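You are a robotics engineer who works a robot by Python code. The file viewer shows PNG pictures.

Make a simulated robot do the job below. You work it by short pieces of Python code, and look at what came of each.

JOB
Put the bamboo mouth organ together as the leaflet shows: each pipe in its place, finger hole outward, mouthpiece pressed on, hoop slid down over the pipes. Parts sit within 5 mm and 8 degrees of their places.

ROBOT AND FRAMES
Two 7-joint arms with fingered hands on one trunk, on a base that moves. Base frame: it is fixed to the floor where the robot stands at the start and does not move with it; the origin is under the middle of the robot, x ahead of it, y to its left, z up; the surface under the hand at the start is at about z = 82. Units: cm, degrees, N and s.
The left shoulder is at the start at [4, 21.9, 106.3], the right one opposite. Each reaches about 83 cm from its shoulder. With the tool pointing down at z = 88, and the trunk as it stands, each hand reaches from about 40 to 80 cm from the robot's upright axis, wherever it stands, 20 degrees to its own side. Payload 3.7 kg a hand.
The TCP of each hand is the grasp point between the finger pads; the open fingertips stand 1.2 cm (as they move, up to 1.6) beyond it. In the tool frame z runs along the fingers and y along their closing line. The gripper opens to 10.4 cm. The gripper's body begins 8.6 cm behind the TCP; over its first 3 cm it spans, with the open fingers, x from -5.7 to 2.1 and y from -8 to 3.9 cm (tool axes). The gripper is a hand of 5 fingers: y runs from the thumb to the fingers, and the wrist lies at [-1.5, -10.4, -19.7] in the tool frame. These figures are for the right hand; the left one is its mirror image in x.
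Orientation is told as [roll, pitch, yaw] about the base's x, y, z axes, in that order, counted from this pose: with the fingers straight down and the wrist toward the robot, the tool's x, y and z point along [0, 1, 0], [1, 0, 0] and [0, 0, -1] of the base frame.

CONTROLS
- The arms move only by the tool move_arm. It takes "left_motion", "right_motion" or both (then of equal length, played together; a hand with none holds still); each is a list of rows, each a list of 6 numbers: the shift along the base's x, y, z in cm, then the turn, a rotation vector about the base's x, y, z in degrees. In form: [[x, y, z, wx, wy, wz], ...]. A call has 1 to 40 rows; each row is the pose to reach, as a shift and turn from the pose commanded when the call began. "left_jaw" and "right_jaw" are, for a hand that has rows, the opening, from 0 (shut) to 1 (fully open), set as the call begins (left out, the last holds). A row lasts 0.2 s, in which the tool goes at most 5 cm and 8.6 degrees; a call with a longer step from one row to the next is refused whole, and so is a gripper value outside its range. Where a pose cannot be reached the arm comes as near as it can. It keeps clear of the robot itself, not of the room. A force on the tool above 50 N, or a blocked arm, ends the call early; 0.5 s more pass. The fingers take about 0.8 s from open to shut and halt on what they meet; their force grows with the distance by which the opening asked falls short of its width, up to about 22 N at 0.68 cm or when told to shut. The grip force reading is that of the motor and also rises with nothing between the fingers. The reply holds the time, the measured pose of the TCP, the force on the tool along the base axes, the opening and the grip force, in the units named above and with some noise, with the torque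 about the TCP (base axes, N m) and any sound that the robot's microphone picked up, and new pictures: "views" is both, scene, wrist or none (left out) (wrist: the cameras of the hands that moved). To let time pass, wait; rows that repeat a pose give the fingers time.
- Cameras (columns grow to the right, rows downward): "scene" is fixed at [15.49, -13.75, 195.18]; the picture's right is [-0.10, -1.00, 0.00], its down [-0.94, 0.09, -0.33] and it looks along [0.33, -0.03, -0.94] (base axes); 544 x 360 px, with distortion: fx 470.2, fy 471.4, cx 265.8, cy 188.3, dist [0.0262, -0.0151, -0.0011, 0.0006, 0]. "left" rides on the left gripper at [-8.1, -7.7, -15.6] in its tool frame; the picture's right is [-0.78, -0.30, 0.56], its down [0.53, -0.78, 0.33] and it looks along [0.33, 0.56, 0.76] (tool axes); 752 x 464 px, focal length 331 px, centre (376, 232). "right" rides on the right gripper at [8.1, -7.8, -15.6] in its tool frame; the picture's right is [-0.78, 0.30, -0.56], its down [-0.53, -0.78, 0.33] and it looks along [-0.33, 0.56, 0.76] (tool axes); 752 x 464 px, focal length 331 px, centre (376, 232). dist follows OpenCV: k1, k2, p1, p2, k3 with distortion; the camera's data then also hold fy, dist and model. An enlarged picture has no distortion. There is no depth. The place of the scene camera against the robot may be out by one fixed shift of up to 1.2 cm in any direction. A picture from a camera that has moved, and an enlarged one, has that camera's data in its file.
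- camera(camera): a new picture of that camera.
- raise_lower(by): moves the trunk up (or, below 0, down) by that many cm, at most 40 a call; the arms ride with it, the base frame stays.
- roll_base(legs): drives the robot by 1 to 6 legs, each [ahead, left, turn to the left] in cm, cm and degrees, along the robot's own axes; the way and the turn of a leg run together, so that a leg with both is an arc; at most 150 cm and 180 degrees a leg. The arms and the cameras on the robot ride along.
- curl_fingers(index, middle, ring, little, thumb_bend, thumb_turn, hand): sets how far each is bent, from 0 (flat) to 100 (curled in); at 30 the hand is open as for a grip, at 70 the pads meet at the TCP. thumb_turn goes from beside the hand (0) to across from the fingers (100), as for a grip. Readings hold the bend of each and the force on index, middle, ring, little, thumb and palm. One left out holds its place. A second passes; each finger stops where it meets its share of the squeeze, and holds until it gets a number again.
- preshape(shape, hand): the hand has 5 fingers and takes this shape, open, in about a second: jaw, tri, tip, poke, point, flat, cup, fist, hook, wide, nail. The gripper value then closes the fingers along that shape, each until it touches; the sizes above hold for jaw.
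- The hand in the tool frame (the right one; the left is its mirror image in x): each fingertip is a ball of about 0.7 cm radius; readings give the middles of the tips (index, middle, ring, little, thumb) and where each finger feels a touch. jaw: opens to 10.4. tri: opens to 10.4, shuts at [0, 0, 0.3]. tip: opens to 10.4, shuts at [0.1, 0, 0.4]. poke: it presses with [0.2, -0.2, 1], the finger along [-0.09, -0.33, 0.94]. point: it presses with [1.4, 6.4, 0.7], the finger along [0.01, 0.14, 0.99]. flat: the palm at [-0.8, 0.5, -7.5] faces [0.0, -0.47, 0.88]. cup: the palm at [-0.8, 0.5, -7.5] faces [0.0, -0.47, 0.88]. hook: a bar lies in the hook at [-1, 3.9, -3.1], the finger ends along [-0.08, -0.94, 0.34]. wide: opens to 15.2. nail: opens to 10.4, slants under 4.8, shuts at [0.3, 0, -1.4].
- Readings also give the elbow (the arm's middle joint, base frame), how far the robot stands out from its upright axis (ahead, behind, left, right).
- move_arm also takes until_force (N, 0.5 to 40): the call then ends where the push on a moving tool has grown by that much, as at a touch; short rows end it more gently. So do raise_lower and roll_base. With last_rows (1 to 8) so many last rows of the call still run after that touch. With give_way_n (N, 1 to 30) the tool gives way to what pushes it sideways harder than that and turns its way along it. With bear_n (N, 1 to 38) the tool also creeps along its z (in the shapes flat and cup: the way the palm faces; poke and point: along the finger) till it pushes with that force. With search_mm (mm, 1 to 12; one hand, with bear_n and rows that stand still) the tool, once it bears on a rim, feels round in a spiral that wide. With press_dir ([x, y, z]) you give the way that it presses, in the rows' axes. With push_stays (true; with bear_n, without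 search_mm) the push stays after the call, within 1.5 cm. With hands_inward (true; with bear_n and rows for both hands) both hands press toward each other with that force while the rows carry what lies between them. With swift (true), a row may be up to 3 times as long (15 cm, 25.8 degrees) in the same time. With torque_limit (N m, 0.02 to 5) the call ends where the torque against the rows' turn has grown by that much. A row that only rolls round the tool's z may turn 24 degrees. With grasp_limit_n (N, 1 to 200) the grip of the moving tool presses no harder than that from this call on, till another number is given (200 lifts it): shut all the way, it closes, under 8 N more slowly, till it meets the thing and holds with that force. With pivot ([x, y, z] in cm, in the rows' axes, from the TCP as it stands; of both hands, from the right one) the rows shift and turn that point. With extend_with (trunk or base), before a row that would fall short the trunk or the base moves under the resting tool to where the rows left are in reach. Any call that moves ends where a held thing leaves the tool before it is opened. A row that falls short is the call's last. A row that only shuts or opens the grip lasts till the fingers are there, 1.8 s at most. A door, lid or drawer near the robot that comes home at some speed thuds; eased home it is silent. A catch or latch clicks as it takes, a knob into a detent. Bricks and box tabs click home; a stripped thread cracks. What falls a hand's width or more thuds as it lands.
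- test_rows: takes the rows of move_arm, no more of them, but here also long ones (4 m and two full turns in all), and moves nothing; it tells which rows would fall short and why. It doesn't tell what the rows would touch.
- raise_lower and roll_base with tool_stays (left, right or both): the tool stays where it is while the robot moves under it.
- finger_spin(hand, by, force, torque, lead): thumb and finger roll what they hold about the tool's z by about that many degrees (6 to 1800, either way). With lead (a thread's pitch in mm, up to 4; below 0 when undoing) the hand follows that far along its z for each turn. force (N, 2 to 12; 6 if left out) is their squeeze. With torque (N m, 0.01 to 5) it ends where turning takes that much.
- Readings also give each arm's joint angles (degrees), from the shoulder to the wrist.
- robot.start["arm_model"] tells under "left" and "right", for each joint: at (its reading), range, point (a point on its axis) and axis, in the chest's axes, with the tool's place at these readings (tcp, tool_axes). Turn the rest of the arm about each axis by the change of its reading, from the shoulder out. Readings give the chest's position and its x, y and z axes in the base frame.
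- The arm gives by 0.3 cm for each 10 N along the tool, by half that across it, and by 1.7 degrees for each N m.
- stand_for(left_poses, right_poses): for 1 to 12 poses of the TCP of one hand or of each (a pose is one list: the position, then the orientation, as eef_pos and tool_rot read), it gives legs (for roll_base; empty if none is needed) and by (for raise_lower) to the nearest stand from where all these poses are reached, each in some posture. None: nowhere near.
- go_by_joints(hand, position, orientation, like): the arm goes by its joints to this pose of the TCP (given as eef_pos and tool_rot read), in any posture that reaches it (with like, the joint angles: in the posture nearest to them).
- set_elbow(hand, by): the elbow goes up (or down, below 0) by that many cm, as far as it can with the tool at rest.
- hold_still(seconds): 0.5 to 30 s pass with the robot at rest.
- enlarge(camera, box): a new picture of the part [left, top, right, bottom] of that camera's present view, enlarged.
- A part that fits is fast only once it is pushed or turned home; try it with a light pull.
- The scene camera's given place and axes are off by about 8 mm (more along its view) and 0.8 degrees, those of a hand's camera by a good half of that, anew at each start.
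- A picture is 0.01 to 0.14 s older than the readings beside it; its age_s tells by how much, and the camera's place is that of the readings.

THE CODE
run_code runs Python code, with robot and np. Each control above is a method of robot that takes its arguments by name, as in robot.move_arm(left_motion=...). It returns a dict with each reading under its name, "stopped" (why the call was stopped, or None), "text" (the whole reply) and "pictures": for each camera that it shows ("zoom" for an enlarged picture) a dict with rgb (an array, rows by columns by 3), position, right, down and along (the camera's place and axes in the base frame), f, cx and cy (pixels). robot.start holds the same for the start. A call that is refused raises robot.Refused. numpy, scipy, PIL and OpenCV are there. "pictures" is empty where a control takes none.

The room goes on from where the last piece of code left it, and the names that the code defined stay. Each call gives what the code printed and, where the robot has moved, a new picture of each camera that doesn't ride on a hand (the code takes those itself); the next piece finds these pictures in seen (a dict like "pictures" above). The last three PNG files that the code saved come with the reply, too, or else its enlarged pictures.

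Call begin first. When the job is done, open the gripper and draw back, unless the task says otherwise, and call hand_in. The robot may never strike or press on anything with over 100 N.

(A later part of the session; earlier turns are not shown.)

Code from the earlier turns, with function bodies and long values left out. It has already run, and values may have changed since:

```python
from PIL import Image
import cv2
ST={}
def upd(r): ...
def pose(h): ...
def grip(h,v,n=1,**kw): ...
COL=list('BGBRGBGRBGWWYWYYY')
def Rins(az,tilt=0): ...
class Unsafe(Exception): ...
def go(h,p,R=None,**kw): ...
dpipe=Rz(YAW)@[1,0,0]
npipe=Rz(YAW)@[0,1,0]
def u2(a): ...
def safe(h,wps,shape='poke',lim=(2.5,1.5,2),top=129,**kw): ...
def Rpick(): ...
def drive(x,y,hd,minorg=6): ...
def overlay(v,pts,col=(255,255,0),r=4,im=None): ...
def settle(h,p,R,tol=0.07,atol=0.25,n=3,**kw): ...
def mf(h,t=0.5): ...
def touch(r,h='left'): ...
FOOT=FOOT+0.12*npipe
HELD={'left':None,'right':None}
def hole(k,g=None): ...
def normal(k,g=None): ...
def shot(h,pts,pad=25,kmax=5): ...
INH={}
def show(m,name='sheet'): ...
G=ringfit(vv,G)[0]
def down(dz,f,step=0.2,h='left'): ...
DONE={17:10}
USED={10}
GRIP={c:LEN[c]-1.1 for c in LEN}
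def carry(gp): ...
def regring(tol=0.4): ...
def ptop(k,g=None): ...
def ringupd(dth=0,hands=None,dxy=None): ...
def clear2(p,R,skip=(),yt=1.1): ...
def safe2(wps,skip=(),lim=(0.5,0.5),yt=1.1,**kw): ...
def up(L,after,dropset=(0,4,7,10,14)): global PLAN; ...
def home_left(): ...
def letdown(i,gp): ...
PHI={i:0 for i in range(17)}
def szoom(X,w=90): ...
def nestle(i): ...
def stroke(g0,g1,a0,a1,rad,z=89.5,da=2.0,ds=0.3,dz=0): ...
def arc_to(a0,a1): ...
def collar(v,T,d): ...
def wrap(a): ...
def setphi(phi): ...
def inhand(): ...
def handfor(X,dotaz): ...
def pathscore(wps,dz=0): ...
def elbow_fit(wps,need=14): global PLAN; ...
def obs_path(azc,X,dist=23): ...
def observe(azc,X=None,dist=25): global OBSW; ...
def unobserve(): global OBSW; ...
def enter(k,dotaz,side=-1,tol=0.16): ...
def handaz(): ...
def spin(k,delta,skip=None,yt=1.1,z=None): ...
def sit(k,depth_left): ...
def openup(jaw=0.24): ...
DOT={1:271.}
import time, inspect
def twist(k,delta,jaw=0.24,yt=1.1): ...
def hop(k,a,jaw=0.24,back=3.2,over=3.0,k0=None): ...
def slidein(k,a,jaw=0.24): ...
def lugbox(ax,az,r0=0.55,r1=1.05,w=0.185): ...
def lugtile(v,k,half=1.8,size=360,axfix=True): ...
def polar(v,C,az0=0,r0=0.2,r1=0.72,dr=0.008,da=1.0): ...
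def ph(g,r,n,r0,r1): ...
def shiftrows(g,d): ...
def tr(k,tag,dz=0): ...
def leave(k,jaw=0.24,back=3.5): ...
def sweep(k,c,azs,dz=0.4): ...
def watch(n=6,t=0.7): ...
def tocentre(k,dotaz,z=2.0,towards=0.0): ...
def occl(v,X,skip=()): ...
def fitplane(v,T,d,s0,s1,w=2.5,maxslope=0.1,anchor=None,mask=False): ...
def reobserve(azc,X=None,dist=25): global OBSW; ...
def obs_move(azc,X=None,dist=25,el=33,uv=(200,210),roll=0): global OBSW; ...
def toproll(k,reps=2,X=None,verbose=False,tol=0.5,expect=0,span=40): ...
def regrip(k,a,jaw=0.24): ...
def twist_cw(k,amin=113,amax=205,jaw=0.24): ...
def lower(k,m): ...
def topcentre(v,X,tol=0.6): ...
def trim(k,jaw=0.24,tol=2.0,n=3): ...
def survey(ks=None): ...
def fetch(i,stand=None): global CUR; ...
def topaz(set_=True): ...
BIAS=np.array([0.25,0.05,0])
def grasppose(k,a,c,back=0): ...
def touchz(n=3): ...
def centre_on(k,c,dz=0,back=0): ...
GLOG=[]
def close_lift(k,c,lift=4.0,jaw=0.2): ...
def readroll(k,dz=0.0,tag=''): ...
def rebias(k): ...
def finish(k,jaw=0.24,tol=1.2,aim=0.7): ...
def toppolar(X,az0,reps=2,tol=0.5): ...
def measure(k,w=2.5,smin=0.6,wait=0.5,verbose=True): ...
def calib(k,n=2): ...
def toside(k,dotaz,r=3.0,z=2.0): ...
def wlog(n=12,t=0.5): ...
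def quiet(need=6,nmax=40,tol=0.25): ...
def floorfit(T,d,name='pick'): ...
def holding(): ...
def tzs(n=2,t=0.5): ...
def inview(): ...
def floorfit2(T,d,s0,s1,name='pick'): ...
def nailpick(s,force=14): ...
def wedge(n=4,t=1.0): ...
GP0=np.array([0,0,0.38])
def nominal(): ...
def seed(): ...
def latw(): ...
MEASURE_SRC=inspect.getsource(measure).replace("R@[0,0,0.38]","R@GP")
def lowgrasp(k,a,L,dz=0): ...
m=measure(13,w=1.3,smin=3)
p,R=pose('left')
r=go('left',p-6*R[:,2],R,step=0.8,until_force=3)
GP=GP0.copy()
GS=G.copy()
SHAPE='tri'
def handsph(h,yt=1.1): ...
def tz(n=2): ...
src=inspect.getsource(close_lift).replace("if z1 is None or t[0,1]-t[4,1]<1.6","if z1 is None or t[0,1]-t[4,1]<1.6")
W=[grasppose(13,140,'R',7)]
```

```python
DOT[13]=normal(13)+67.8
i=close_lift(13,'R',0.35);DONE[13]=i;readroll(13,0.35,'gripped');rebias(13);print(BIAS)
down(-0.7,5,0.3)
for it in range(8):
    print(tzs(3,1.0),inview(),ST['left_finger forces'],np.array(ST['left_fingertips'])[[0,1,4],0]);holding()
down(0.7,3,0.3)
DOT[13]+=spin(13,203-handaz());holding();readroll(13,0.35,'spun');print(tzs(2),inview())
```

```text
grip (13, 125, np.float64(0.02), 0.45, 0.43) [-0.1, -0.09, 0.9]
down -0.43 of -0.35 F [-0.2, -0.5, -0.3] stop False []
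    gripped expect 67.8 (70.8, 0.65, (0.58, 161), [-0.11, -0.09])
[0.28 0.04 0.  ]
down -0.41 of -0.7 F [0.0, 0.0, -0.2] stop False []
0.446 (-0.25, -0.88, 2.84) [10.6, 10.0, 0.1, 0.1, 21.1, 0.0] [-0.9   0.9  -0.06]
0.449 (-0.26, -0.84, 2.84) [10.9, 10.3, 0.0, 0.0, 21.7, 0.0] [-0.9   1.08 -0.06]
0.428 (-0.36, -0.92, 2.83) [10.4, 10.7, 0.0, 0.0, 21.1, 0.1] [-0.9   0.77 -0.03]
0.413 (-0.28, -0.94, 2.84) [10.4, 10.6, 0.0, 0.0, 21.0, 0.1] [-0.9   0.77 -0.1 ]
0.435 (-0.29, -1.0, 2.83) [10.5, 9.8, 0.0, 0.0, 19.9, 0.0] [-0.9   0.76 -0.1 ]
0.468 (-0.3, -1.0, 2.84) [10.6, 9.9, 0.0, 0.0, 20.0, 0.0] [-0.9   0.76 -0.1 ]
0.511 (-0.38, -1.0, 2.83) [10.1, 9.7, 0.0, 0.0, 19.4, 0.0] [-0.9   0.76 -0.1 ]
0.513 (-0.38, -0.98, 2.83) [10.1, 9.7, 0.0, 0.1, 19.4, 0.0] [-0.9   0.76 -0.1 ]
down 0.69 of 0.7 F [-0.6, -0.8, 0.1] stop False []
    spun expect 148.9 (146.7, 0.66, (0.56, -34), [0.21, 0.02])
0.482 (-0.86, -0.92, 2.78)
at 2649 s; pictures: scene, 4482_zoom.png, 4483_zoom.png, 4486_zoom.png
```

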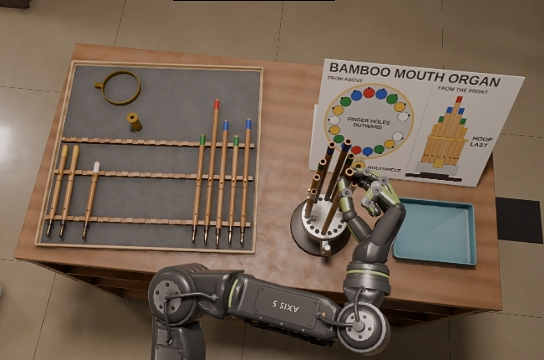

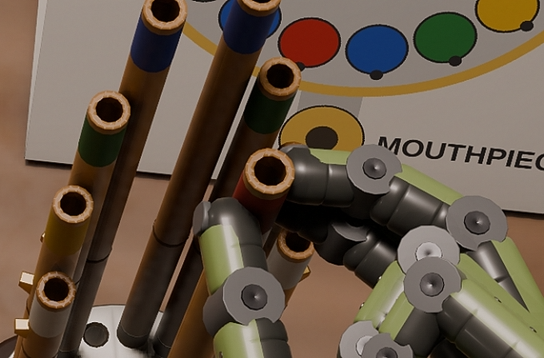

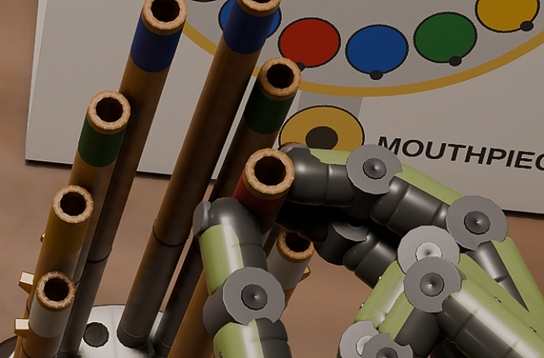

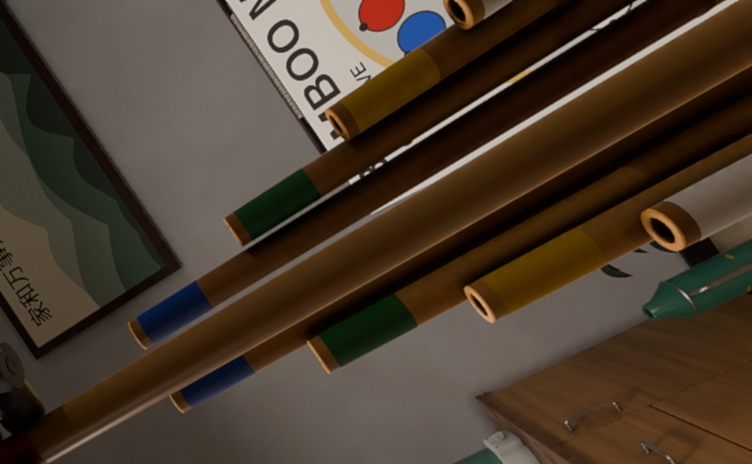

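```python
TZ=dict(tri=(0.33,0.25,0.385),tip=(0.33,0.22,0.42))
def close_lift(k,c,lift=4.0,jaw=0.2,back=None):
    tgt,lo,hi=TZ[SHAPE];back=(-0.08 if SHAPE=='tri' else 0) if back is None else back
    for it in range(5):
        e=centre_on(k,c,back=back);grip('left',0.0,grasp_limit_n=5,n=1);z1=tz(2);t=np.array(ST['left_fingertips']);z2=None
        if z1 is None or t[0,1]-t[4,1]<1.6: raise Unsafe('soft grip missed')
        if 0.19<z1<0.47:
            grip('left',0.0,grasp_limit_n=200,n=3);z2=tz(4);holding()
        GLOG.append((k,round(handaz()),round(float(back+e),2),round(z1,2),z2 and round(z2,2)));print('grip',GLOG[-1],ST['left_mean force'])
        if z2 is not None and lo<z2<hi: break
        back+=e-np.clip(((z2 if z2 is not None else z1)-tgt)*1.2,-0.2,0.2);grip('left',0.0,grasp_limit_n=4,n=4);grip('left',jaw)
    else: raise Unsafe('no centred grip')
    r=down(-lift,5,0.3)
    if r['stopped']: raise Unsafe('stuck in the socket')
    HELD['left']=GRIP[c];INH.clear();i=DONE.pop(k);holding();return i
regrip(13,120);print('phi',wrap(DOT[13]-handaz()));rebias(13)
DOT[13]+=spin(13,wrap(normal(5)-DOT[13]));holding();readroll(13,0.35,'spun');print(handaz(),BIAS)
for it in range(6):
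    print(tzs(3,1.0),inview(),ST['left_finger forces'],np.array(ST['left_fingertips'])[[0,1,4],2]);holding()
```

```text
down 0.22 of 0.7 F [0.1, 0.2, 0.4] stop True []
seat force [-0.23  0.18  0.25] height vs nominal 0.1
    open expect 146.7 (145.3, 0.64, (0.59, -125), [-0.06, -0.06])
grip (13, 120, -0.07, 0.41, 0.38) [-0.13, -0.2, 1.95]
down -0.38 of -0.35 F [0.1, 0.3, -0.4] stop False []
    regripped expect 145.3 (140.7, 0.67, (0.59, -130), [0.02, -0.07])
phi -172.89332073375613
    spun expect -159.8 (-160.2, 0.69, (0.65, 110), [-0.04, 0.1])
179.19965093450406 [0.22 0.09 0.  ]
0.34 (0.38, -0.86, 2.72) [11.3, 10.2, 0.1, 0.0, 21.4, 0.1] [0.47 0.4  0.34]
0.338 (0.67, -0.78, 2.79) [11.0, 10.0, 0.0, 0.0, 21.0, 0.0] [0.49 0.37 0.36]
0.35 (0.67, -0.78, 2.79) [10.9, 10.0, 0.1, 0.0, 21.0, 0.0] [0.49 0.37 0.36]
0.341 (0.6, -0.78, 2.78) [11.1, 10.0, 0.1, 0.0, 21.1, 0.0] [0.49 0.37 0.36]
0.311 (0.64, -0.78, 2.77) [12.1, 10.1, 0.0, 0.1, 22.0, 0.1] [0.44 0.51 0.36]
0.312 (0.59, -0.78, 2.77) [12.1, 10.0, 0.0, 0.0, 21.9, 0.0] [0.44 0.51 0.36]
at 2694 s; pictures: scene, 4542_zoom.png, 4546_zoom.png, 4550_zoom.png
```

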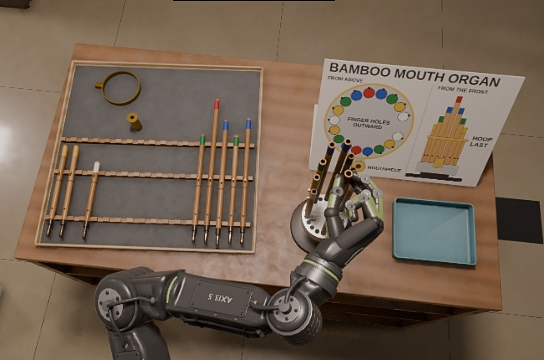

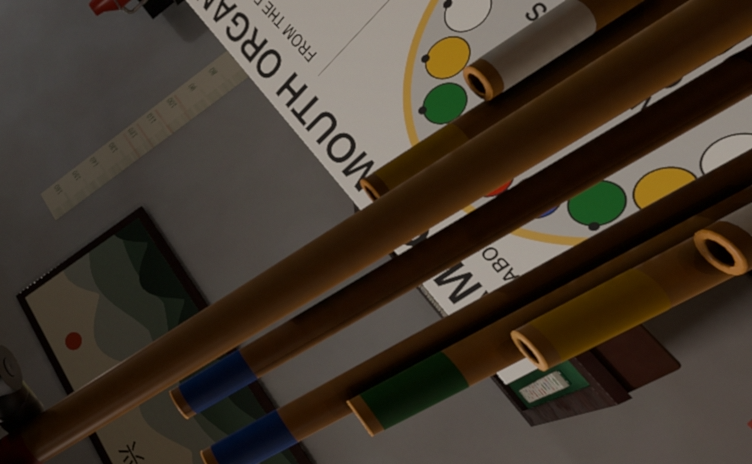

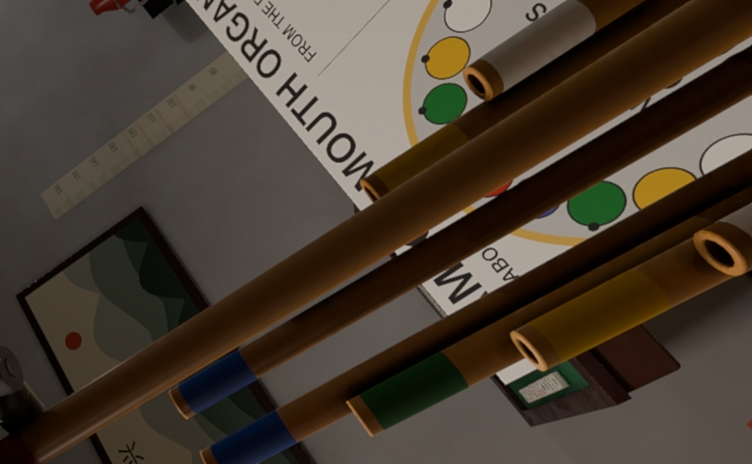

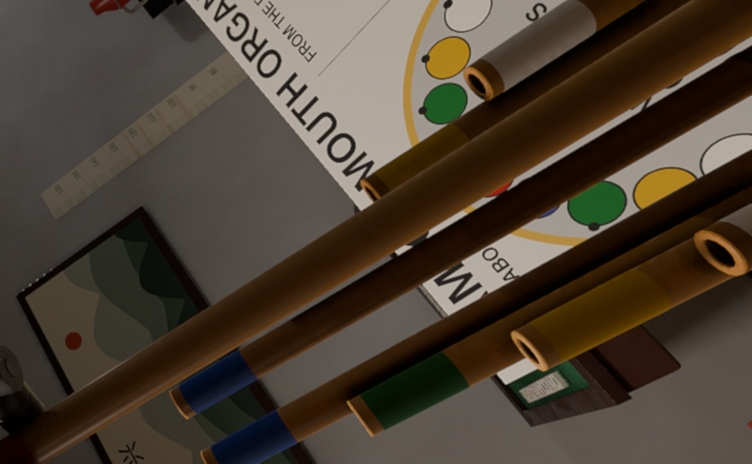

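```python
observe(212);regring();holding();z0=tzs(2);print('tz',z0)
if not 0.24<z0<0.43: raise Unsafe('grip drifted')
p,R=pose('left');INH.clear();INH['f']=R.T@u2(DOT[13]);CUR=DONE.pop(13);T=hole(13)+[0,0,p[2]-HELD['left']-91.55];d=p+R@GP-BIAS*0.7-T;INH['T']=R.T@(T-p);INH['d']=R.T@d/np.linalg.norm(d)
r=down(-3.8,4,0.4);holding();seed()
safe2([handfor(G[:3]+[0,0,1.3],normal(5))],lim=(0.5,0.5),step=1.2,astep=3);holding();m=calib(5,2);print(tzs(1))
```

```text
obs (22, 0, (200, 210), array([ 7.9 , 10.5 , 16.47]))
ring [ 45.   -29.99  91.55   4.08 -93.69] n 5 err 0.18
tz 0.345
down -3.73 of -3.8 F [1.2, 0.0, -0.8] stop False []
seed -1.1 2.76
BAD rad -5.26 tan 0.44 z 1.08 tilt [ 1.7 -0.8] dot 6.1 sc 2.1 2.6 res 0.6 axial [-0.17] dotaz None Lc 37.04
BAD rad -5.29 tan 0.44 z 1.09 tilt [ 1.8 -0.8] dot 6.1 sc 2.0 2.6 res 0.7 axial [-0.16] dotaz None Lc 37.03
BAD rad -5.31 tan 0.43 z 1.11 tilt [ 1.8 -0.7] dot 6.1 sc 2.1 2.6 res 0.6 axial [-0.15] dotaz None Lc 37.02
BAD rad -5.38 tan 0.39 z 1.13 tilt [ 1.9 -0.6] dot 6.1 sc 2.0 2.6 res 0.3 axial [-0.1] dotaz None Lc 36.97
0.407
at 2707 s; pictures: scene, sheet.png
```

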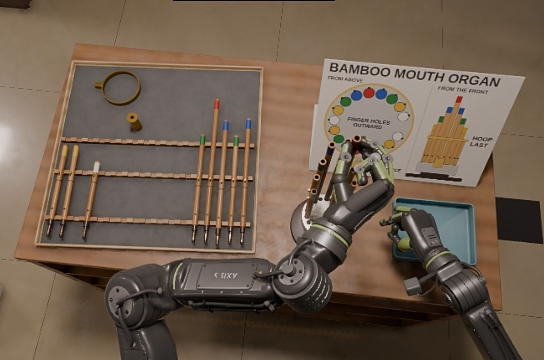

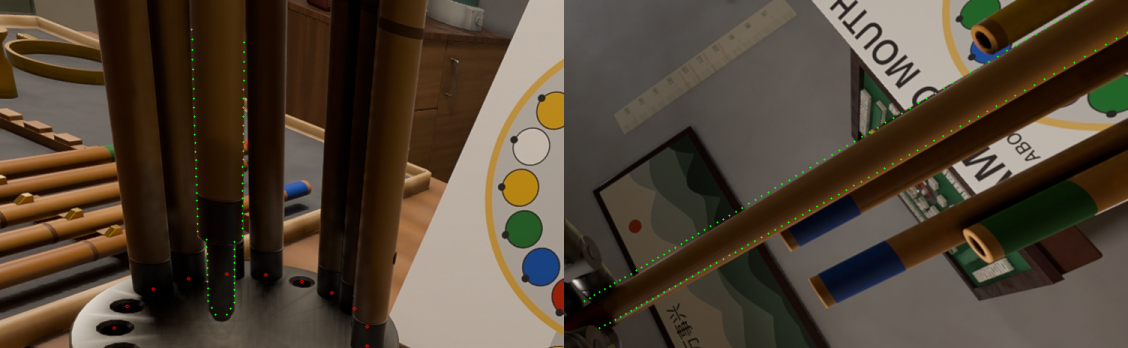

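```python
MEASURE_SRC=MEASURE_SRC.replace("pr['score']>2.1","pr['score']>1.85");exec(MEASURE_SRC)
INH['Lc']=36.98
m=enter(5,normal(5));print(tzs(1))
lower(5,m);G[:]=GS;readroll(5,0.4,'entered')
```

```text
ok  rad -5.36 tan 0.48 z 1.10 tilt [ 1.9 -0.7] dot 6.1 sc 2.2 2.6 res 0.6 axial [0.07] dotaz None Lc 37.00
ok  rad -1.65 tan 0.13 z 0.85 tilt [-0.1 -0. ] dot 6.1 sc 2.8 2.6 res 1.6 axial [0.3] dotaz None Lc 36.98
ok  rad -0.53 tan -0.21 z 0.75 tilt [0.8 0.1] dot 6.6 sc 2.5 2.5 res 0.8 axial [0.16] dotaz None Lc 36.98
ok  rad 0.72 tan 0.48 z 0.25 tilt [-1.  -0.7] dot 6.0 sc 2.4 2.4 res 1.3 axial [0.22] dotaz None Lc 36.99
ok  rad -0.03 tan 0.16 z 0.45 tilt [ 0.1 -0.4] dot 6.5 sc 2.5 2.5 res 2.2 axial [0.37] dotaz None Lc 36.98
ok  rad -0.70 tan -0.10 z 0.69 tilt [1.  0.3] dot 6.5 sc 2.4 2.4 res 0.8 axial [0.16] dotaz None Lc 36.99
ok  rad -1.27 tan -0.67 z 0.43 tilt [2.  1.3] dot 6.4 sc 2.4 2.7 res 0.8 axial [0.06] dotaz None Lc 37.01
ok  rad 0.31 tan -0.75 z 0.37 tilt [-0.7  1. ] dot 6.0 sc 2.4 2.2 res 0.7 axial [] dotaz None Lc 36.99
ok  rad -1.32 tan -0.56 z 0.39 tilt [2. 1.] dot 6.5 sc 2.5 2.0 res 0.7 axial [] dotaz None Lc 37.01
ok  rad 2.46 tan 1.10 z 0.45 tilt [-3.4 -2.2] dot 6.4 sc 2.2 2.4 res 1.6 axial [0.18] dotaz None Lc 37.07
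ok  rad -0.34 tan -0.16 z 0.63 tilt [0.3 0.6] dot 5.9 sc 2.5 2.2 res 1.6 axial [0.26] dotaz None Lc 36.98
Traceback (most recent call last):
  File "code200", line 3, in <module>
    m=enter(5,normal(5));print(tzs(1))
Unsafe: not aligned
at 2722 s; pictures: scene, sheet.png
```

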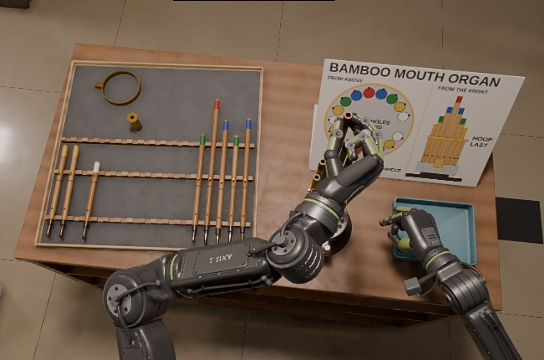

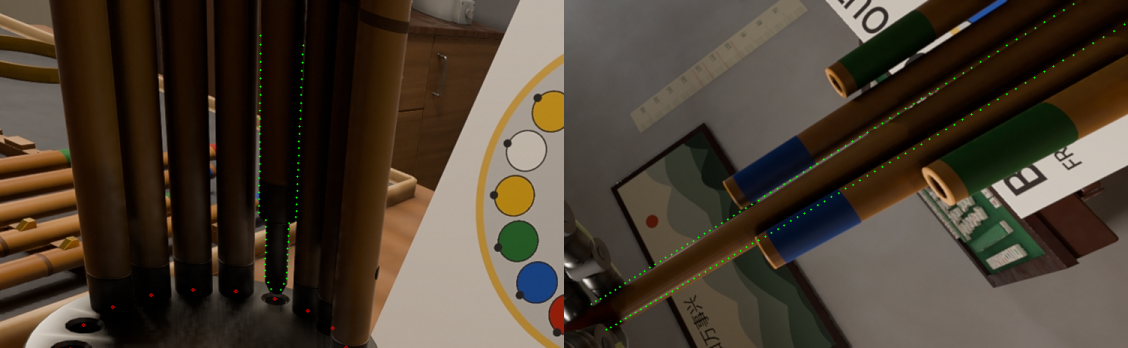

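```python
print(tzs(2),ST['left_finger forces'],ST['left_mean force'],ST['left_fingertips'])
H=hole(5);v=shot('right',[H-[0,0,0.5],H+[0,0,6]],pad=10,kmax=6)
def bright(v,g=0.55,k=1.0): return (255*np.clip(k*np.asarray(v['rgb']).astype(float)/255,0,1)**g).astype(np.uint8)
T,d=inhand();Image.fromarray(overlay(v,[H+[0,0,z] for z in(0,0.5,1,3.35,4.78)],(255,0,0),2,bright(v,0.5,1.5))).save('c1.png')
p,R=pose('left');print('gpt',p+R@GP-BIAS*0.7-H,'T',T-H,np.degrees(d[:2]))
z=szoom(p+R@GP+[0,0,2.4]);Image.fromarray(cv2.resize(overlay(z,[H+[0,0,p[2]+2.3-91.55]],(255,0,0),2),None,fx=1.5,fy=1.5)).save('c2.png');print(topcentre(z,H+[0,0,p[2]+2.3-91.55],1.0)-H)
```

```text
0.348 [10.3, 10.3, 0.0, 0.0, 20.8, 0.0] [0.07, -0.07, -0.31] [[-0.84, 0.96, 0.41], [0.96, 1.03, 0.48], [2.52, -0.45, -6.5], [3.74, -0.6, -7.03], [0.01, -1.17, 0.3]]
gpt [ 0.15 -0.13 37.45] T [ 0.08 -0.09  0.47] [ 0.02 -0.06]
[-0.   -0.   39.74]
at 2723 s; pictures: scene, c1.png, c2.png
```

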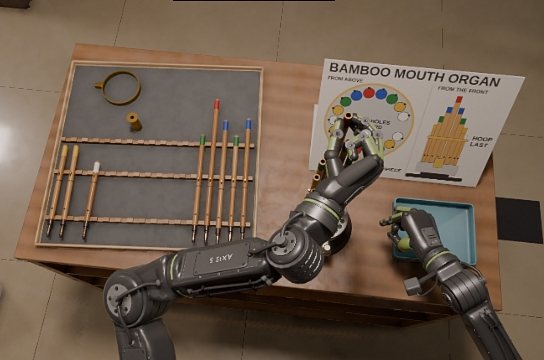

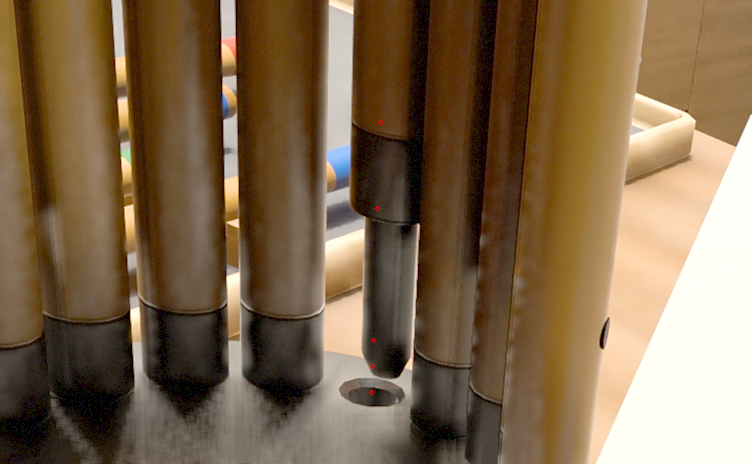

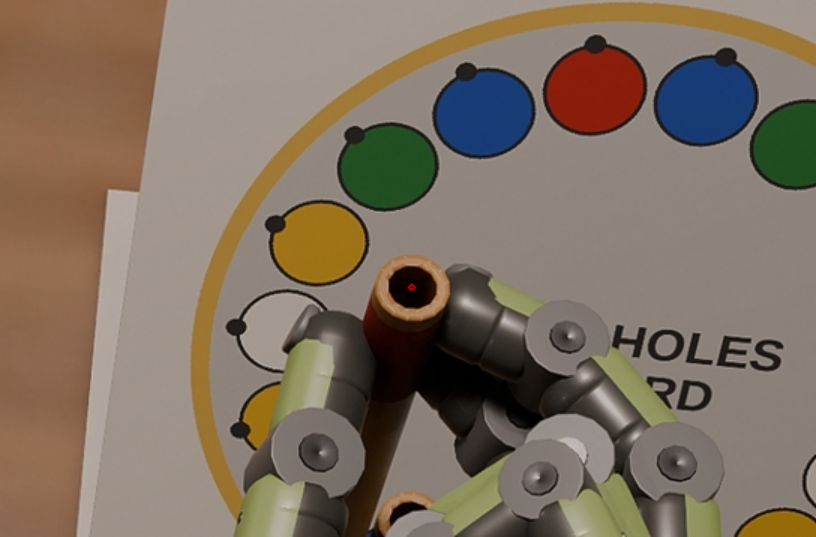

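```python
s=0.1*u2(120)
r=upd(robot.move_arm(left_motion=[[float(s[0]),float(s[1]),-0.2*j,0,0,0] for j in range(0,8)],until_force=2.5));print(r['stopped'],pose('left')[0],mf('left'))
v=shot('right',[H-[0,0,0.5],H+[0,0,6]],pad=10,kmax=6);Image.fromarray(overlay(v,[H+[0,0,z] for z in(0,1.95,3.38)],(255,0,0),2,bright(v,0.5,1.5))).save('c1.png')
```

```text
None [ 48.9  -29.55 127.5 ] [-0.35 -0.06 -0.57]
at 2725 s; pictures: scene, c1.png
```

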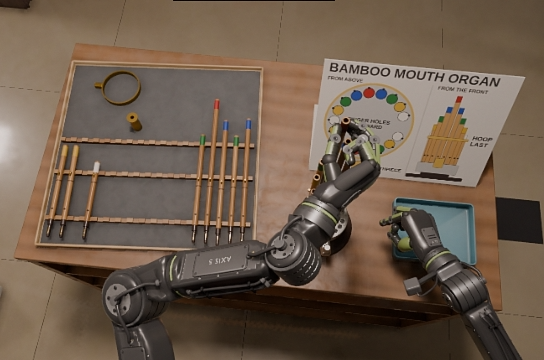

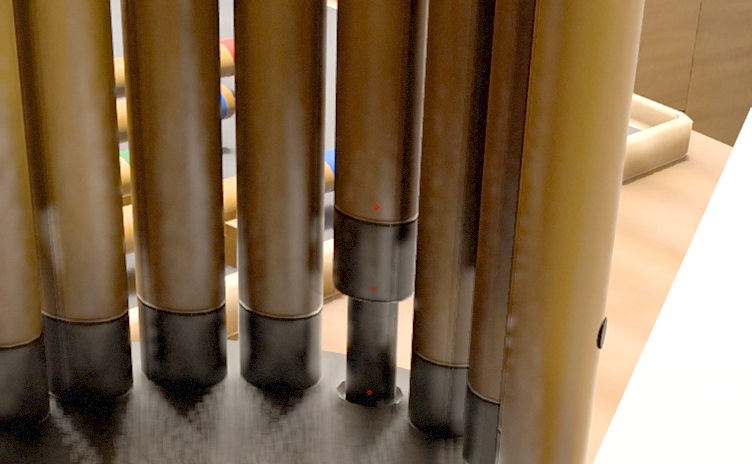

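```python
lower(5,dict(e=np.array([0,0,-0.95]),dot=6.0));G[:]=GS;finish(5,jaw=0.22);print(trim(5,jaw=0.22),BIAS)
unobserve();leave(5,jaw=0.22);ringupd();GS=G.copy();survey()
```

```text
down 1.49 of 1.58 F [0.0, 1.0, -0.1] stop False []
left above seat 0.55
    fine expect -0.1 (-1.7, 0.71, (0.7, 88), [-0.01, 0.16])
    fine expect 0.7 (0.3, 0.7, (0.68, 90), [0.09, -0.08])
down 0.56 of 0.7 F [0.6, 0.4, 1.2] stop True []
seat force [-0.11  0.1   0.83] height vs nominal 0.03
    released expect 0.3 (-0.9, 0.73, (0.7, 89), [-0.13, 0.08])
-0.9000000000000057 [ 0.23 -0.04  0.  ]
ring [ 44.92 -29.98  91.55   4.08 -93.99] n 16 {9: 2.7, 8: 7.5}
rolls {1: (-1.5, 0.56, 0.05, -0.03), 2: (-1.6, 0.61, 0.04, -0.03), 3: (0.4, 0.59, 0.01, -0.0), 4: (0.9, 0.7, 0.0, -0.01), 5: (-0.9, 0.75, -0.07, 0.02), 6: (-0.6, 0.7, -0.01, 0.02), 7: (0.9, 0.73, -0.0, 0.0), 8: (2.0, 0.81, 0.03, 0.0), 9: (-2.7, 0.75, 0.02, -0.0)}
at 2752 s; pictures: scene, s1.png
```

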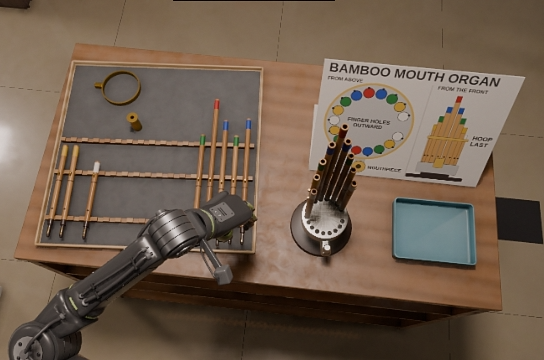

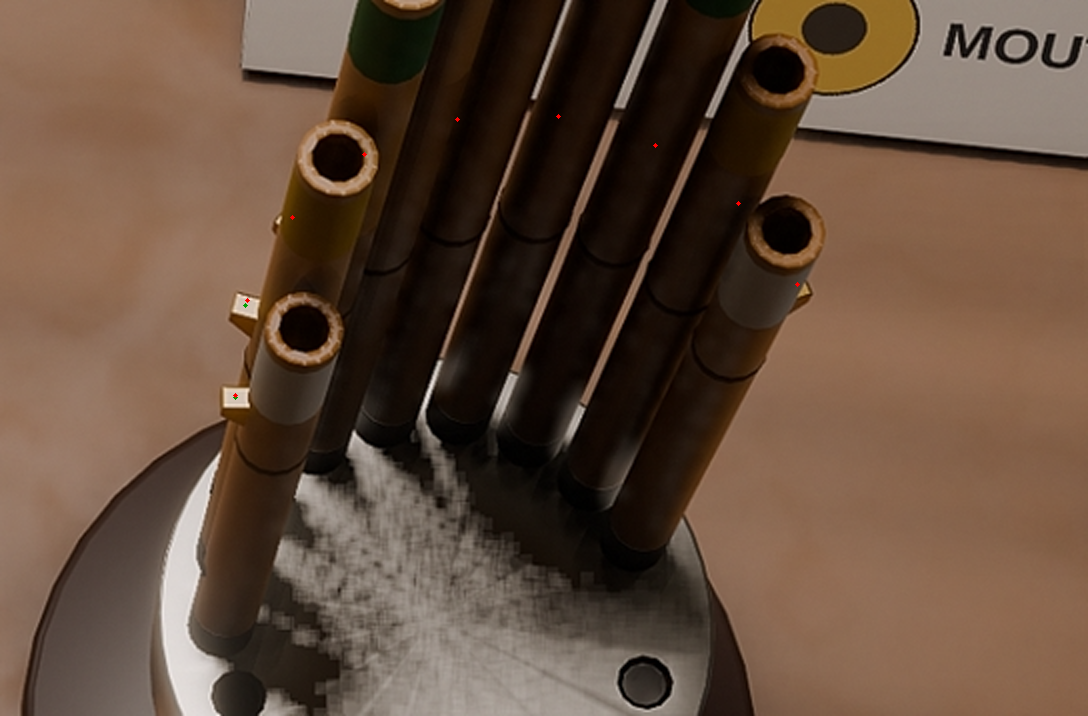

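```python
SHAPE='tip';upd(robot.preshape(shape='tip',hand='left'));grip('left',0.3)
GRIP.update(W=18.5,Y=22.4,B=31.9)
src=inspect.getsource(topaz).replace("+1.1*d","+(LEN[COL[CUR]]-HELD['left'])*d");exec(src)
fetch(13)
up(HELD['left'],sweep(17,'W',[180],4)+sweep(17,'W',[180,210,150,195]));holding();seed()
def near(k,a,r=2.5,z=2.0):
    """from the upright pose round the outside of the ring to a spot just outside hole k"""
    n=normal(k);dn=wrap(n-145);ns=int(abs(dn)//25)+1;ph=wrap(np.degrees(np.arctan2(*(pose('left')[1]@INH['f'])[1::-1]))-handaz())
    W=[handfor(G[:3]+[0,0,z+0.6]+(12-2.5*j/ns)*u2(145+dn*j/ns),145+(a-145)*j/ns+ph) for j in range(1,ns+1)]+[handfor(hole(k)+[0,0,z]+r*u2(n),a+ph)]
    elbow_fit(W,10);safe2(W,lim=(0.5,0.5),step=2,astep=5);holding()
near(17,182)
observe(218,hole(17)+[0,0,1],23);regring();seed();m=calib(17);topaz()
```

```text
base [6.71, 23.4, -47.8]
lateral 0.12 score 2.76 open 1.48
down 1.48 of 1.3999999999999972 F [0.4, -0.5, 0.1] stop False []
depth 0.32 [] [0.1, 0.0, 0.1, 0.0, 0.1, 0.1]
grip 0.34 0.94 22.1 ['left_touch: [[-0.09, 0.57, 0.4], -, -, -, [0.0, -0.61, 0.36]]']
Traceback (most recent call last):
  File "code204", line 4, in <module>
    fetch(13)
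    ~~~~~^^^^
  File "code148", line 13, in fetch
    gp=pick(i,stand);setphi(PHI[i]);CUR=i;carry(gp);watch(2)
  File "code183", line 3, in holding
    if min(f[0]+f[1],f[4])<8 or not 1.55<w<2.9: raise Unsafe('grip lost? %s %s %s'%(f,ST['left_opening'],w))
                                                ^^^^^^^^^^^^^^^^^^^^^^^^^^^^^^^^^^^^^^^^^^^^^^^^^^^^^^^^^^^^
Unsafe: grip lost? [7.1, 0.1, 0.1, 0.1, 7.0, 0.0] 0.94 2.26
at 2767 s; pictures: scene, pick.png
```

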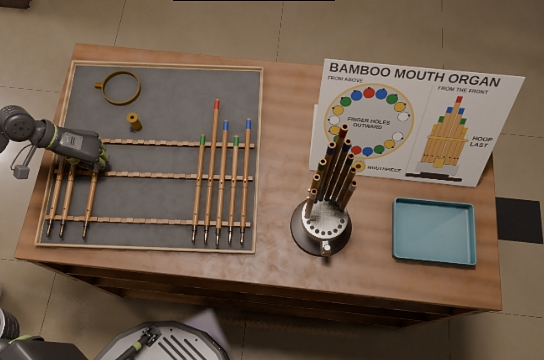

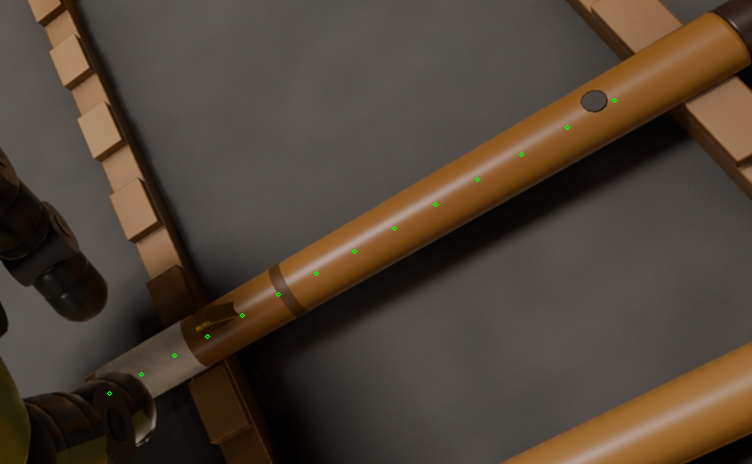

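```python
for _ in range(3):
    r=upd(robot.hold_still(seconds=0.6));print(ST['left_finger forces'],touch(r),ST['left_mean force'])
r=grip('left',0.0,grasp_limit_n=200,n=3);print(ST['left_finger forces'],touch(r))
```

```text
[21.2, 0.0, 0.0, 0.0, 20.5, 0.1] ['left_touch: [[-0.2, 0.68, 0.32], -, -, -, [-0.02, -0.52, 0.3]]'] [0.59, 0.04, 0.02]
[21.3, 0.0, 0.0, 0.0, 20.4, 0.1] ['left_touch: [[-0.2, 0.63, 0.31], -, -, -, [-0.03, -0.54, 0.4]]'] [0.62, -0.13, -0.33]
[20.8, 0.0, 0.0, 0.0, 20.2, 0.0] ['left_touch: [[-0.22, 0.65, 0.38], -, -, -, [-0.1, -0.55, 0.26]]'] [0.52, -0.35, -0.36]
[20.8, 0.1, 0.1, 0.1, 20.3, 0.0] ['left_touch: [[-0.21, 0.68, 0.4], -, -, -, [-0.1, -0.55, 0.3]]']
at 2770 s; pictures: scene
```

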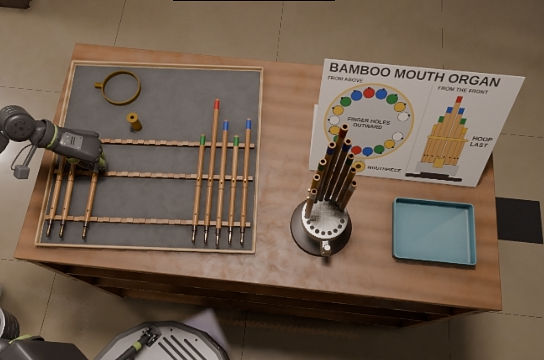

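```python
def pick(i,stand=None,lift=3,jaw=0.135):
    if stand is None: stand=(6.6,24,-48) if i>=10 else (6.6,24,-60)
    if stand: print('base',drive(*stand))
    Lg=GRIP[COL[i]];gp=FOOT[i]+Lg*dpipe
    if stand: safe('left',[(gp+[0,0,10],Rpick())],'tri',step=3.5,astep=7,jaw=0.3)
    go('left',gp+[0,0,3],Rpick(),step=2,jaw=jaw);upd(robot.hold_still(seconds=0.7))
    v=shot('left',[gp+1.5*dpipe,gp-13*dpipe]);q=fitplane(v,FOOT[i],dpipe,Lg-13,Lg-4,1.25,0.03)
    off=float(-(q['N']@(gp-4*dpipe-q['o']))/(q['N']@npipe));print('lateral',round(off,2),'score',q['score'],'open',ST['left_opening'])
    Image.fromarray(overlay(v,[gp+off*npipe+s*dpipe for s in range(-12,2)],(0,255,0),2)).save('pick.png')
    if q['score']<2.0 or abs(off)>0.5: raise Unsafe('pipe not where expected')
    gp=gp+off*npipe
    go('left',gp+[0,0,1.8],Rpick(),step=1);settle('left',gp+[0,0,1.7],Rpick())
    r=down(pose('left')[0][2]-gp[2]-0.4,4);dz=pose('left')[0][2]-gp[2];print('depth',round(dz,2),touch(r),ST['left_finger forces'])
    if dz>0.7: raise Unsafe('fingers not deep enough')
    want=0.36;tgt,lo,hi=TZ[SHAPE]
    for it in range(4):
        for _ in range(3):
            dz=pose('left')[0][2]-gp[2]
            if abs(dz-want)>0.07: upd(robot.move_arm(left_motion=[[0,0,float(want-dz),0,0,0]]*2))
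        dz=pose('left')[0][2]-gp[2];grip('left',0.0,grasp_limit_n=200,n=2);z=tz(3);print('grip at',round(dz,2),'touch z',z,ST['left_finger forces']);holding()
        if lo<z<hi: break
        want=dz-np.clip((z-tgt)*1.2,-0.2,0.2);grip('left',0.0,grasp_limit_n=4,n=4);grip('left',jaw)
    else: raise Unsafe('no centred grip')
    HELD['left']=Lg;INH.clear();USED.add(i)
    r=go('left',pose('left')[0]+[0,0,lift],Rpick(),step=0.6);holding();return gp
def fetch(i,stand=None):
    global CUR
    gp=pick(i,stand);setphi(PHI[i]);CUR=i;carry(gp)
i=13;gp=FOOT[i]+GRIP['W']*dpipe;HELD['left']=GRIP['W'];INH.clear();setphi(0);CUR=13
go('left',pose('left')[0]+[0,0,3],Rpick(),step=0.6);holding();carry(gp)
up(HELD['left'],sweep(17,'W',[180],4)+sweep(17,'W',[180,210,150,195]));holding();seed()
def near(k,a,r=2.5,z=2.0):
    """from the upright pose round the outside of the ring to a spot just outside hole k"""
    n=normal(k);dn=wrap(n-145);ns=int(abs(dn)//25)+1;ph=wrap(np.degrees(np.arctan2(*(pose('left')[1]@INH['f'])[1::-1]))-handaz())
    W=[handfor(G[:3]+[0,0,z+0.6]+(12-2.5*j/ns)*u2(145+dn*j/ns),145+(a-145)*j/ns+ph) for j in range(1,ns+1)]+[handfor(hole(k)+[0,0,z]+r*u2(n),a+ph)]
    elbow_fit(W,10);safe2(W,lim=(0.5,0.5),step=2,astep=5);holding()
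near(17,180)
observe(218,hole(17)+[0,0,1],23);regring();seed();m=calib(17);topaz()
```

```text
base [-14.94, -15.0, -23.9]
drops [(11, 7), (11, 10), (11, 14), (10, 4), (4, 0)]
seed 0.08 2.95
obs (22, -20, (200, 210), array([ 9.38, 12.4 , 14.29]))
ring [ 45.1  -29.92  91.55   4.08 -93.6 ] n 7 err 0.44
seed -0.19 2.89
ok  rad 2.33 tan -0.37 z 2.21 tilt [-0.6 -1.1] dot 180.1 sc 2.7 2.9 res 0.6 axial [0.19, 0.22] dotaz 179.8 Lc 18.29
ok  rad 2.33 tan -0.37 z 2.22 tilt [-0.5 -1.1] dot 180.1 sc 2.7 2.9 res 0.6 axial [-0.01, 0.02] dotaz 179.9 Lc 18.29
top az 182.5 (thought 180.1) cc 0.70 best overall 2 off [-0.05 -0.11]
at 2796 s; pictures: scene, sheet.png
```

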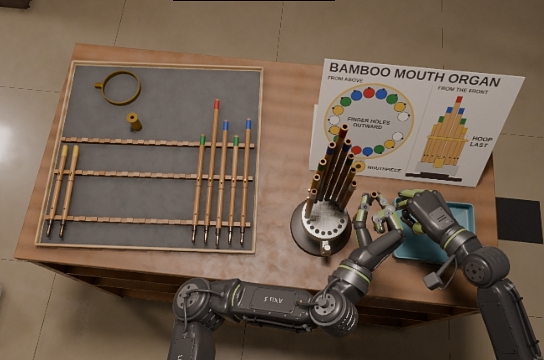

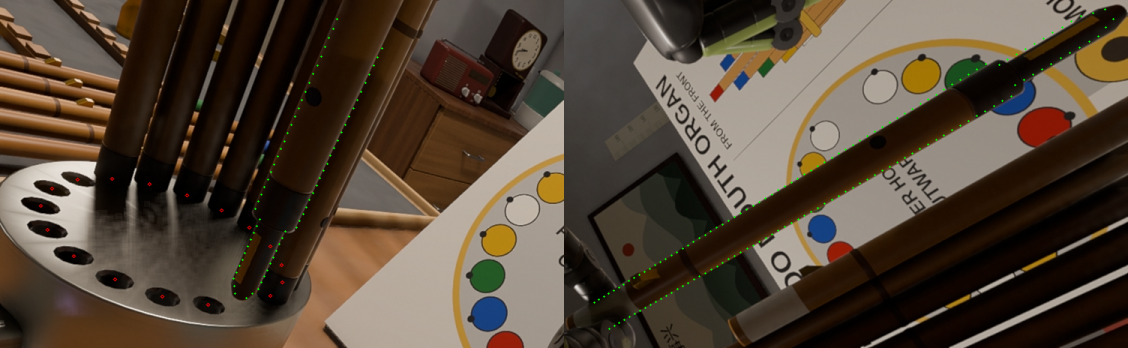

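```python
def twist_ccw(k,amin=150,amax=208,jaw=0.2):
    for it in range(4):
        rem=wrap(normal(k)-DOT[k]);av=amax-handaz()
        if rem<=av: DOT[k]+=spin(k,rem);holding();break
        if av>8: DOT[k]+=spin(k,av);holding();rem-=av
        regrip(k,max(amin,amax-rem-14),jaw)
    finish(k,jaw)
m=enter(17,182,side=1)
lower(17,m);unobserve();G[:]=GS;readroll(17,0.4,'entered');rebias(17)
print([round(float(clear2(*w,(17,),1.75)[0]),2) for w in sweep(17,'W',range(140,220,10),0)])
twist_ccw(17,amax=206);print(trim(17,jaw=0.2),BIAS)
```

```text
ok  rad 2.31 tan -0.34 z 2.22 tilt [-0.8 -1.1] dot 182.5 sc 2.8 2.9 res 0.6 axial [-0.01, -0.0] dotaz 179.9 Lc 18.29
ok  rad 1.51 tan -0.08 z 0.81 tilt [0. 0.] dot 182.0 sc 2.6 2.9 res 1.7 axial [0.11, 0.12] dotaz 188.7 Lc 18.29
ok  rad -0.01 tan 0.03 z 0.50 tilt [-0.2 -0.2] dot 182.0 sc 2.4 2.6 res 1.5 axial [0.09, 0.03] dotaz 187.6 Lc 18.29
down 1.51 of 1.6997129555627708 F [-0.1, 0.2, 0.0] stop False []
ok  rad 0.16 tan -0.07 z -1.04 tilt [0.4 0.4] dot 182.0 sc 2.4 2.4 res 0.9 axial [0.03, 0.06] dotaz 187.1 Lc 18.29
down 1.51 of 1.4892801980015937 F [-0.5, 0.2, -0.3] stop False []
left above seat 0.18
    entered expect -64.0 (-64.0, 0.73, (0.68, -154), [0.11, -0.15])
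[0.85, 1.14, 1.41, 1.67, 1.53, 1.26, 0.97, 0.67]
down 0.34 of 0.7 F [0.0, -0.1, 1.4] stop True []
seat force [-0.08 -0.16  1.29] height vs nominal -0.18
    open expect -37.4 (-40.0, 0.71, (0.66, -130), [0.03, -0.02])
grip (17, 154, -0.07, 0.41, 0.35) [-0.09, 0.01, 0.75]
down -0.27 of -0.35 F [-0.6, -0.4, -0.2] stop False []
    regripped expect -40.0 (-32.8, 0.75, (0.68, -123), [0.0, -0.18])
    fine expect 0.1 (0.3, 0.74, (0.64, -180), [0.18, -0.14])
    fine expect 0.7 (0.6, 0.74, (0.65, -180), [-0.13, -0.14])
    fine expect 1.1 (1.1, 0.75, (0.66, -179), [-0.08, -0.17])
down -0.01 of 0.7 F [0.2, -0.2, -0.2] stop True []
seat force [-0.25  0.19  1.38] height vs nominal 0.03
    released expect 0.6 (0.8, 0.75, (0.7, -179), [0.04, -0.06])
0.8000000000000114 [0.2 0.1 0. ]
at 2842 s; pictures: scene, sheet.png
```

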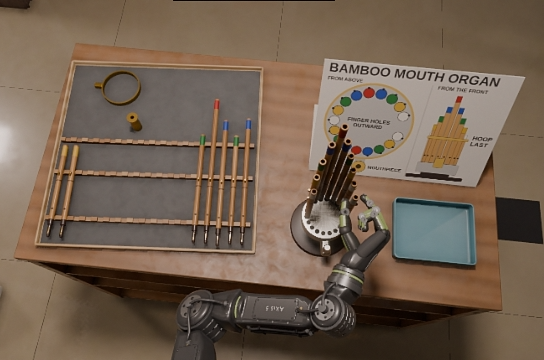

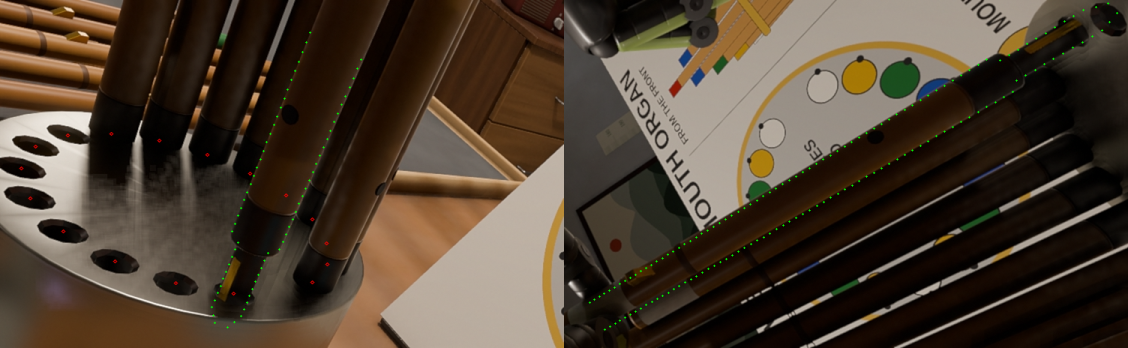

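```python
def leave_near(k,jaw=0.2,back=4.0):
    p,R=pose('left');yt=0.7+5.2*jaw;p1=p-back*R[:,2];pre=PLAN[0][2];a=handaz()
    safe2([(p1,R)],skip=(k,),yt=yt,lim=(0.2,0),step=1.0)
    n=np.degrees(np.arctan2(*(p1-G[:3])[1::-1]));dn=wrap(145-n);ns=int(abs(dn)//25)+1
    W=[(np.r_[(G[:3]+(10+4*j/ns)*u2(n+dn*j/ns))[:2],p1[2]+(pre[0][2]-p1[2])*j/ns],Rins(a+(145-a)*j/ns-180)) for j in range(1,ns+1)]+[pre]
    elbow_fit(W,8);safe2(W,yt=yt,lim=(0.6,0),step=2.5,astep=6);home_left()
def check():
    global GS
    try: ringupd()
    except Unsafe as e: print(e)
    GS=G.copy();o=survey();return o
leave_near(17);check()
fetch(15)
up(HELD['left'],sweep(16,'Y',[185],4)+sweep(16,'Y',[185,210,160,195]));holding();seed()
near(16,183)
observe(218,hole(16)+[0,0,1],23);regring();seed();m=calib(16);topaz()
```

```text
ring [ 44.92 -29.98  91.55   4.08 -93.94] n 16 {9: 2.7, 8: 7.4}
rolls {1: (-1.6, 0.57, 0.04, -0.03), 2: (-1.6, 0.61, 0.03, -0.03), 3: (0.4, 0.59, 0.0, -0.0), 4: (0.8, 0.7, -0.0, -0.01), 5: (-0.9, 0.75, -0.08, 0.03), 6: (-0.7, 0.7, -0.01, 0.02), 7: (0.7, 0.73, -0.0, 0.0), 8: (1.9, 0.81, 0.02, 0.0), 9: (-2.8, 0.76, 0.02, 0.0), 17: (0.8, 0.77, 0.03, -0.05)}
base [6.33, 23.49, -48.3]
lateral 0.09 score 2.7 open 1.52
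down 1.19 of 1.2199999999999904 F [-0.2, 0.9, 0.3] stop False []
depth 0.43 [] [0.0, 0.1, 0.1, 0.1, 0.0, 0.0]
grip at 0.43 touch z 0.308 [19.9, 0.0, 0.0, 0.0, 20.0, 0.0]
base [-14.44, -14.45, -24.2]
drops [(15, 4), (15, 7), (12, 0), (12, 10), (3, 14)]
seed -0.99 2.86
obs (21, -20, (200, 210), array([ 8.78, 12.37, 15.46]))
ring [ 44.79 -29.99  91.55   4.08 -93.73] n 6 err 0.19
seed -0.92 2.85
ok  rad 2.43 tan -0.07 z 2.19 tilt [-0.3  0.3] dot 182.9 sc 2.5 2.9 res 0.4 axial [0.23, 0.25] dotaz 181.3 Lc 22.16
ok  rad 2.48 tan -0.08 z 2.22 tilt [-0.5  0.6] dot 182.9 sc 2.5 2.9 res 0.6 axial [0.02, 0.04] dotaz 190.2 Lc 22.13
top az 186.0 (thought 182.9) cc 0.65 best overall 3 off [ 0.16 -0.08]
at 2897 s; pictures: scene, s1.png, pick.png, sheet.png
```

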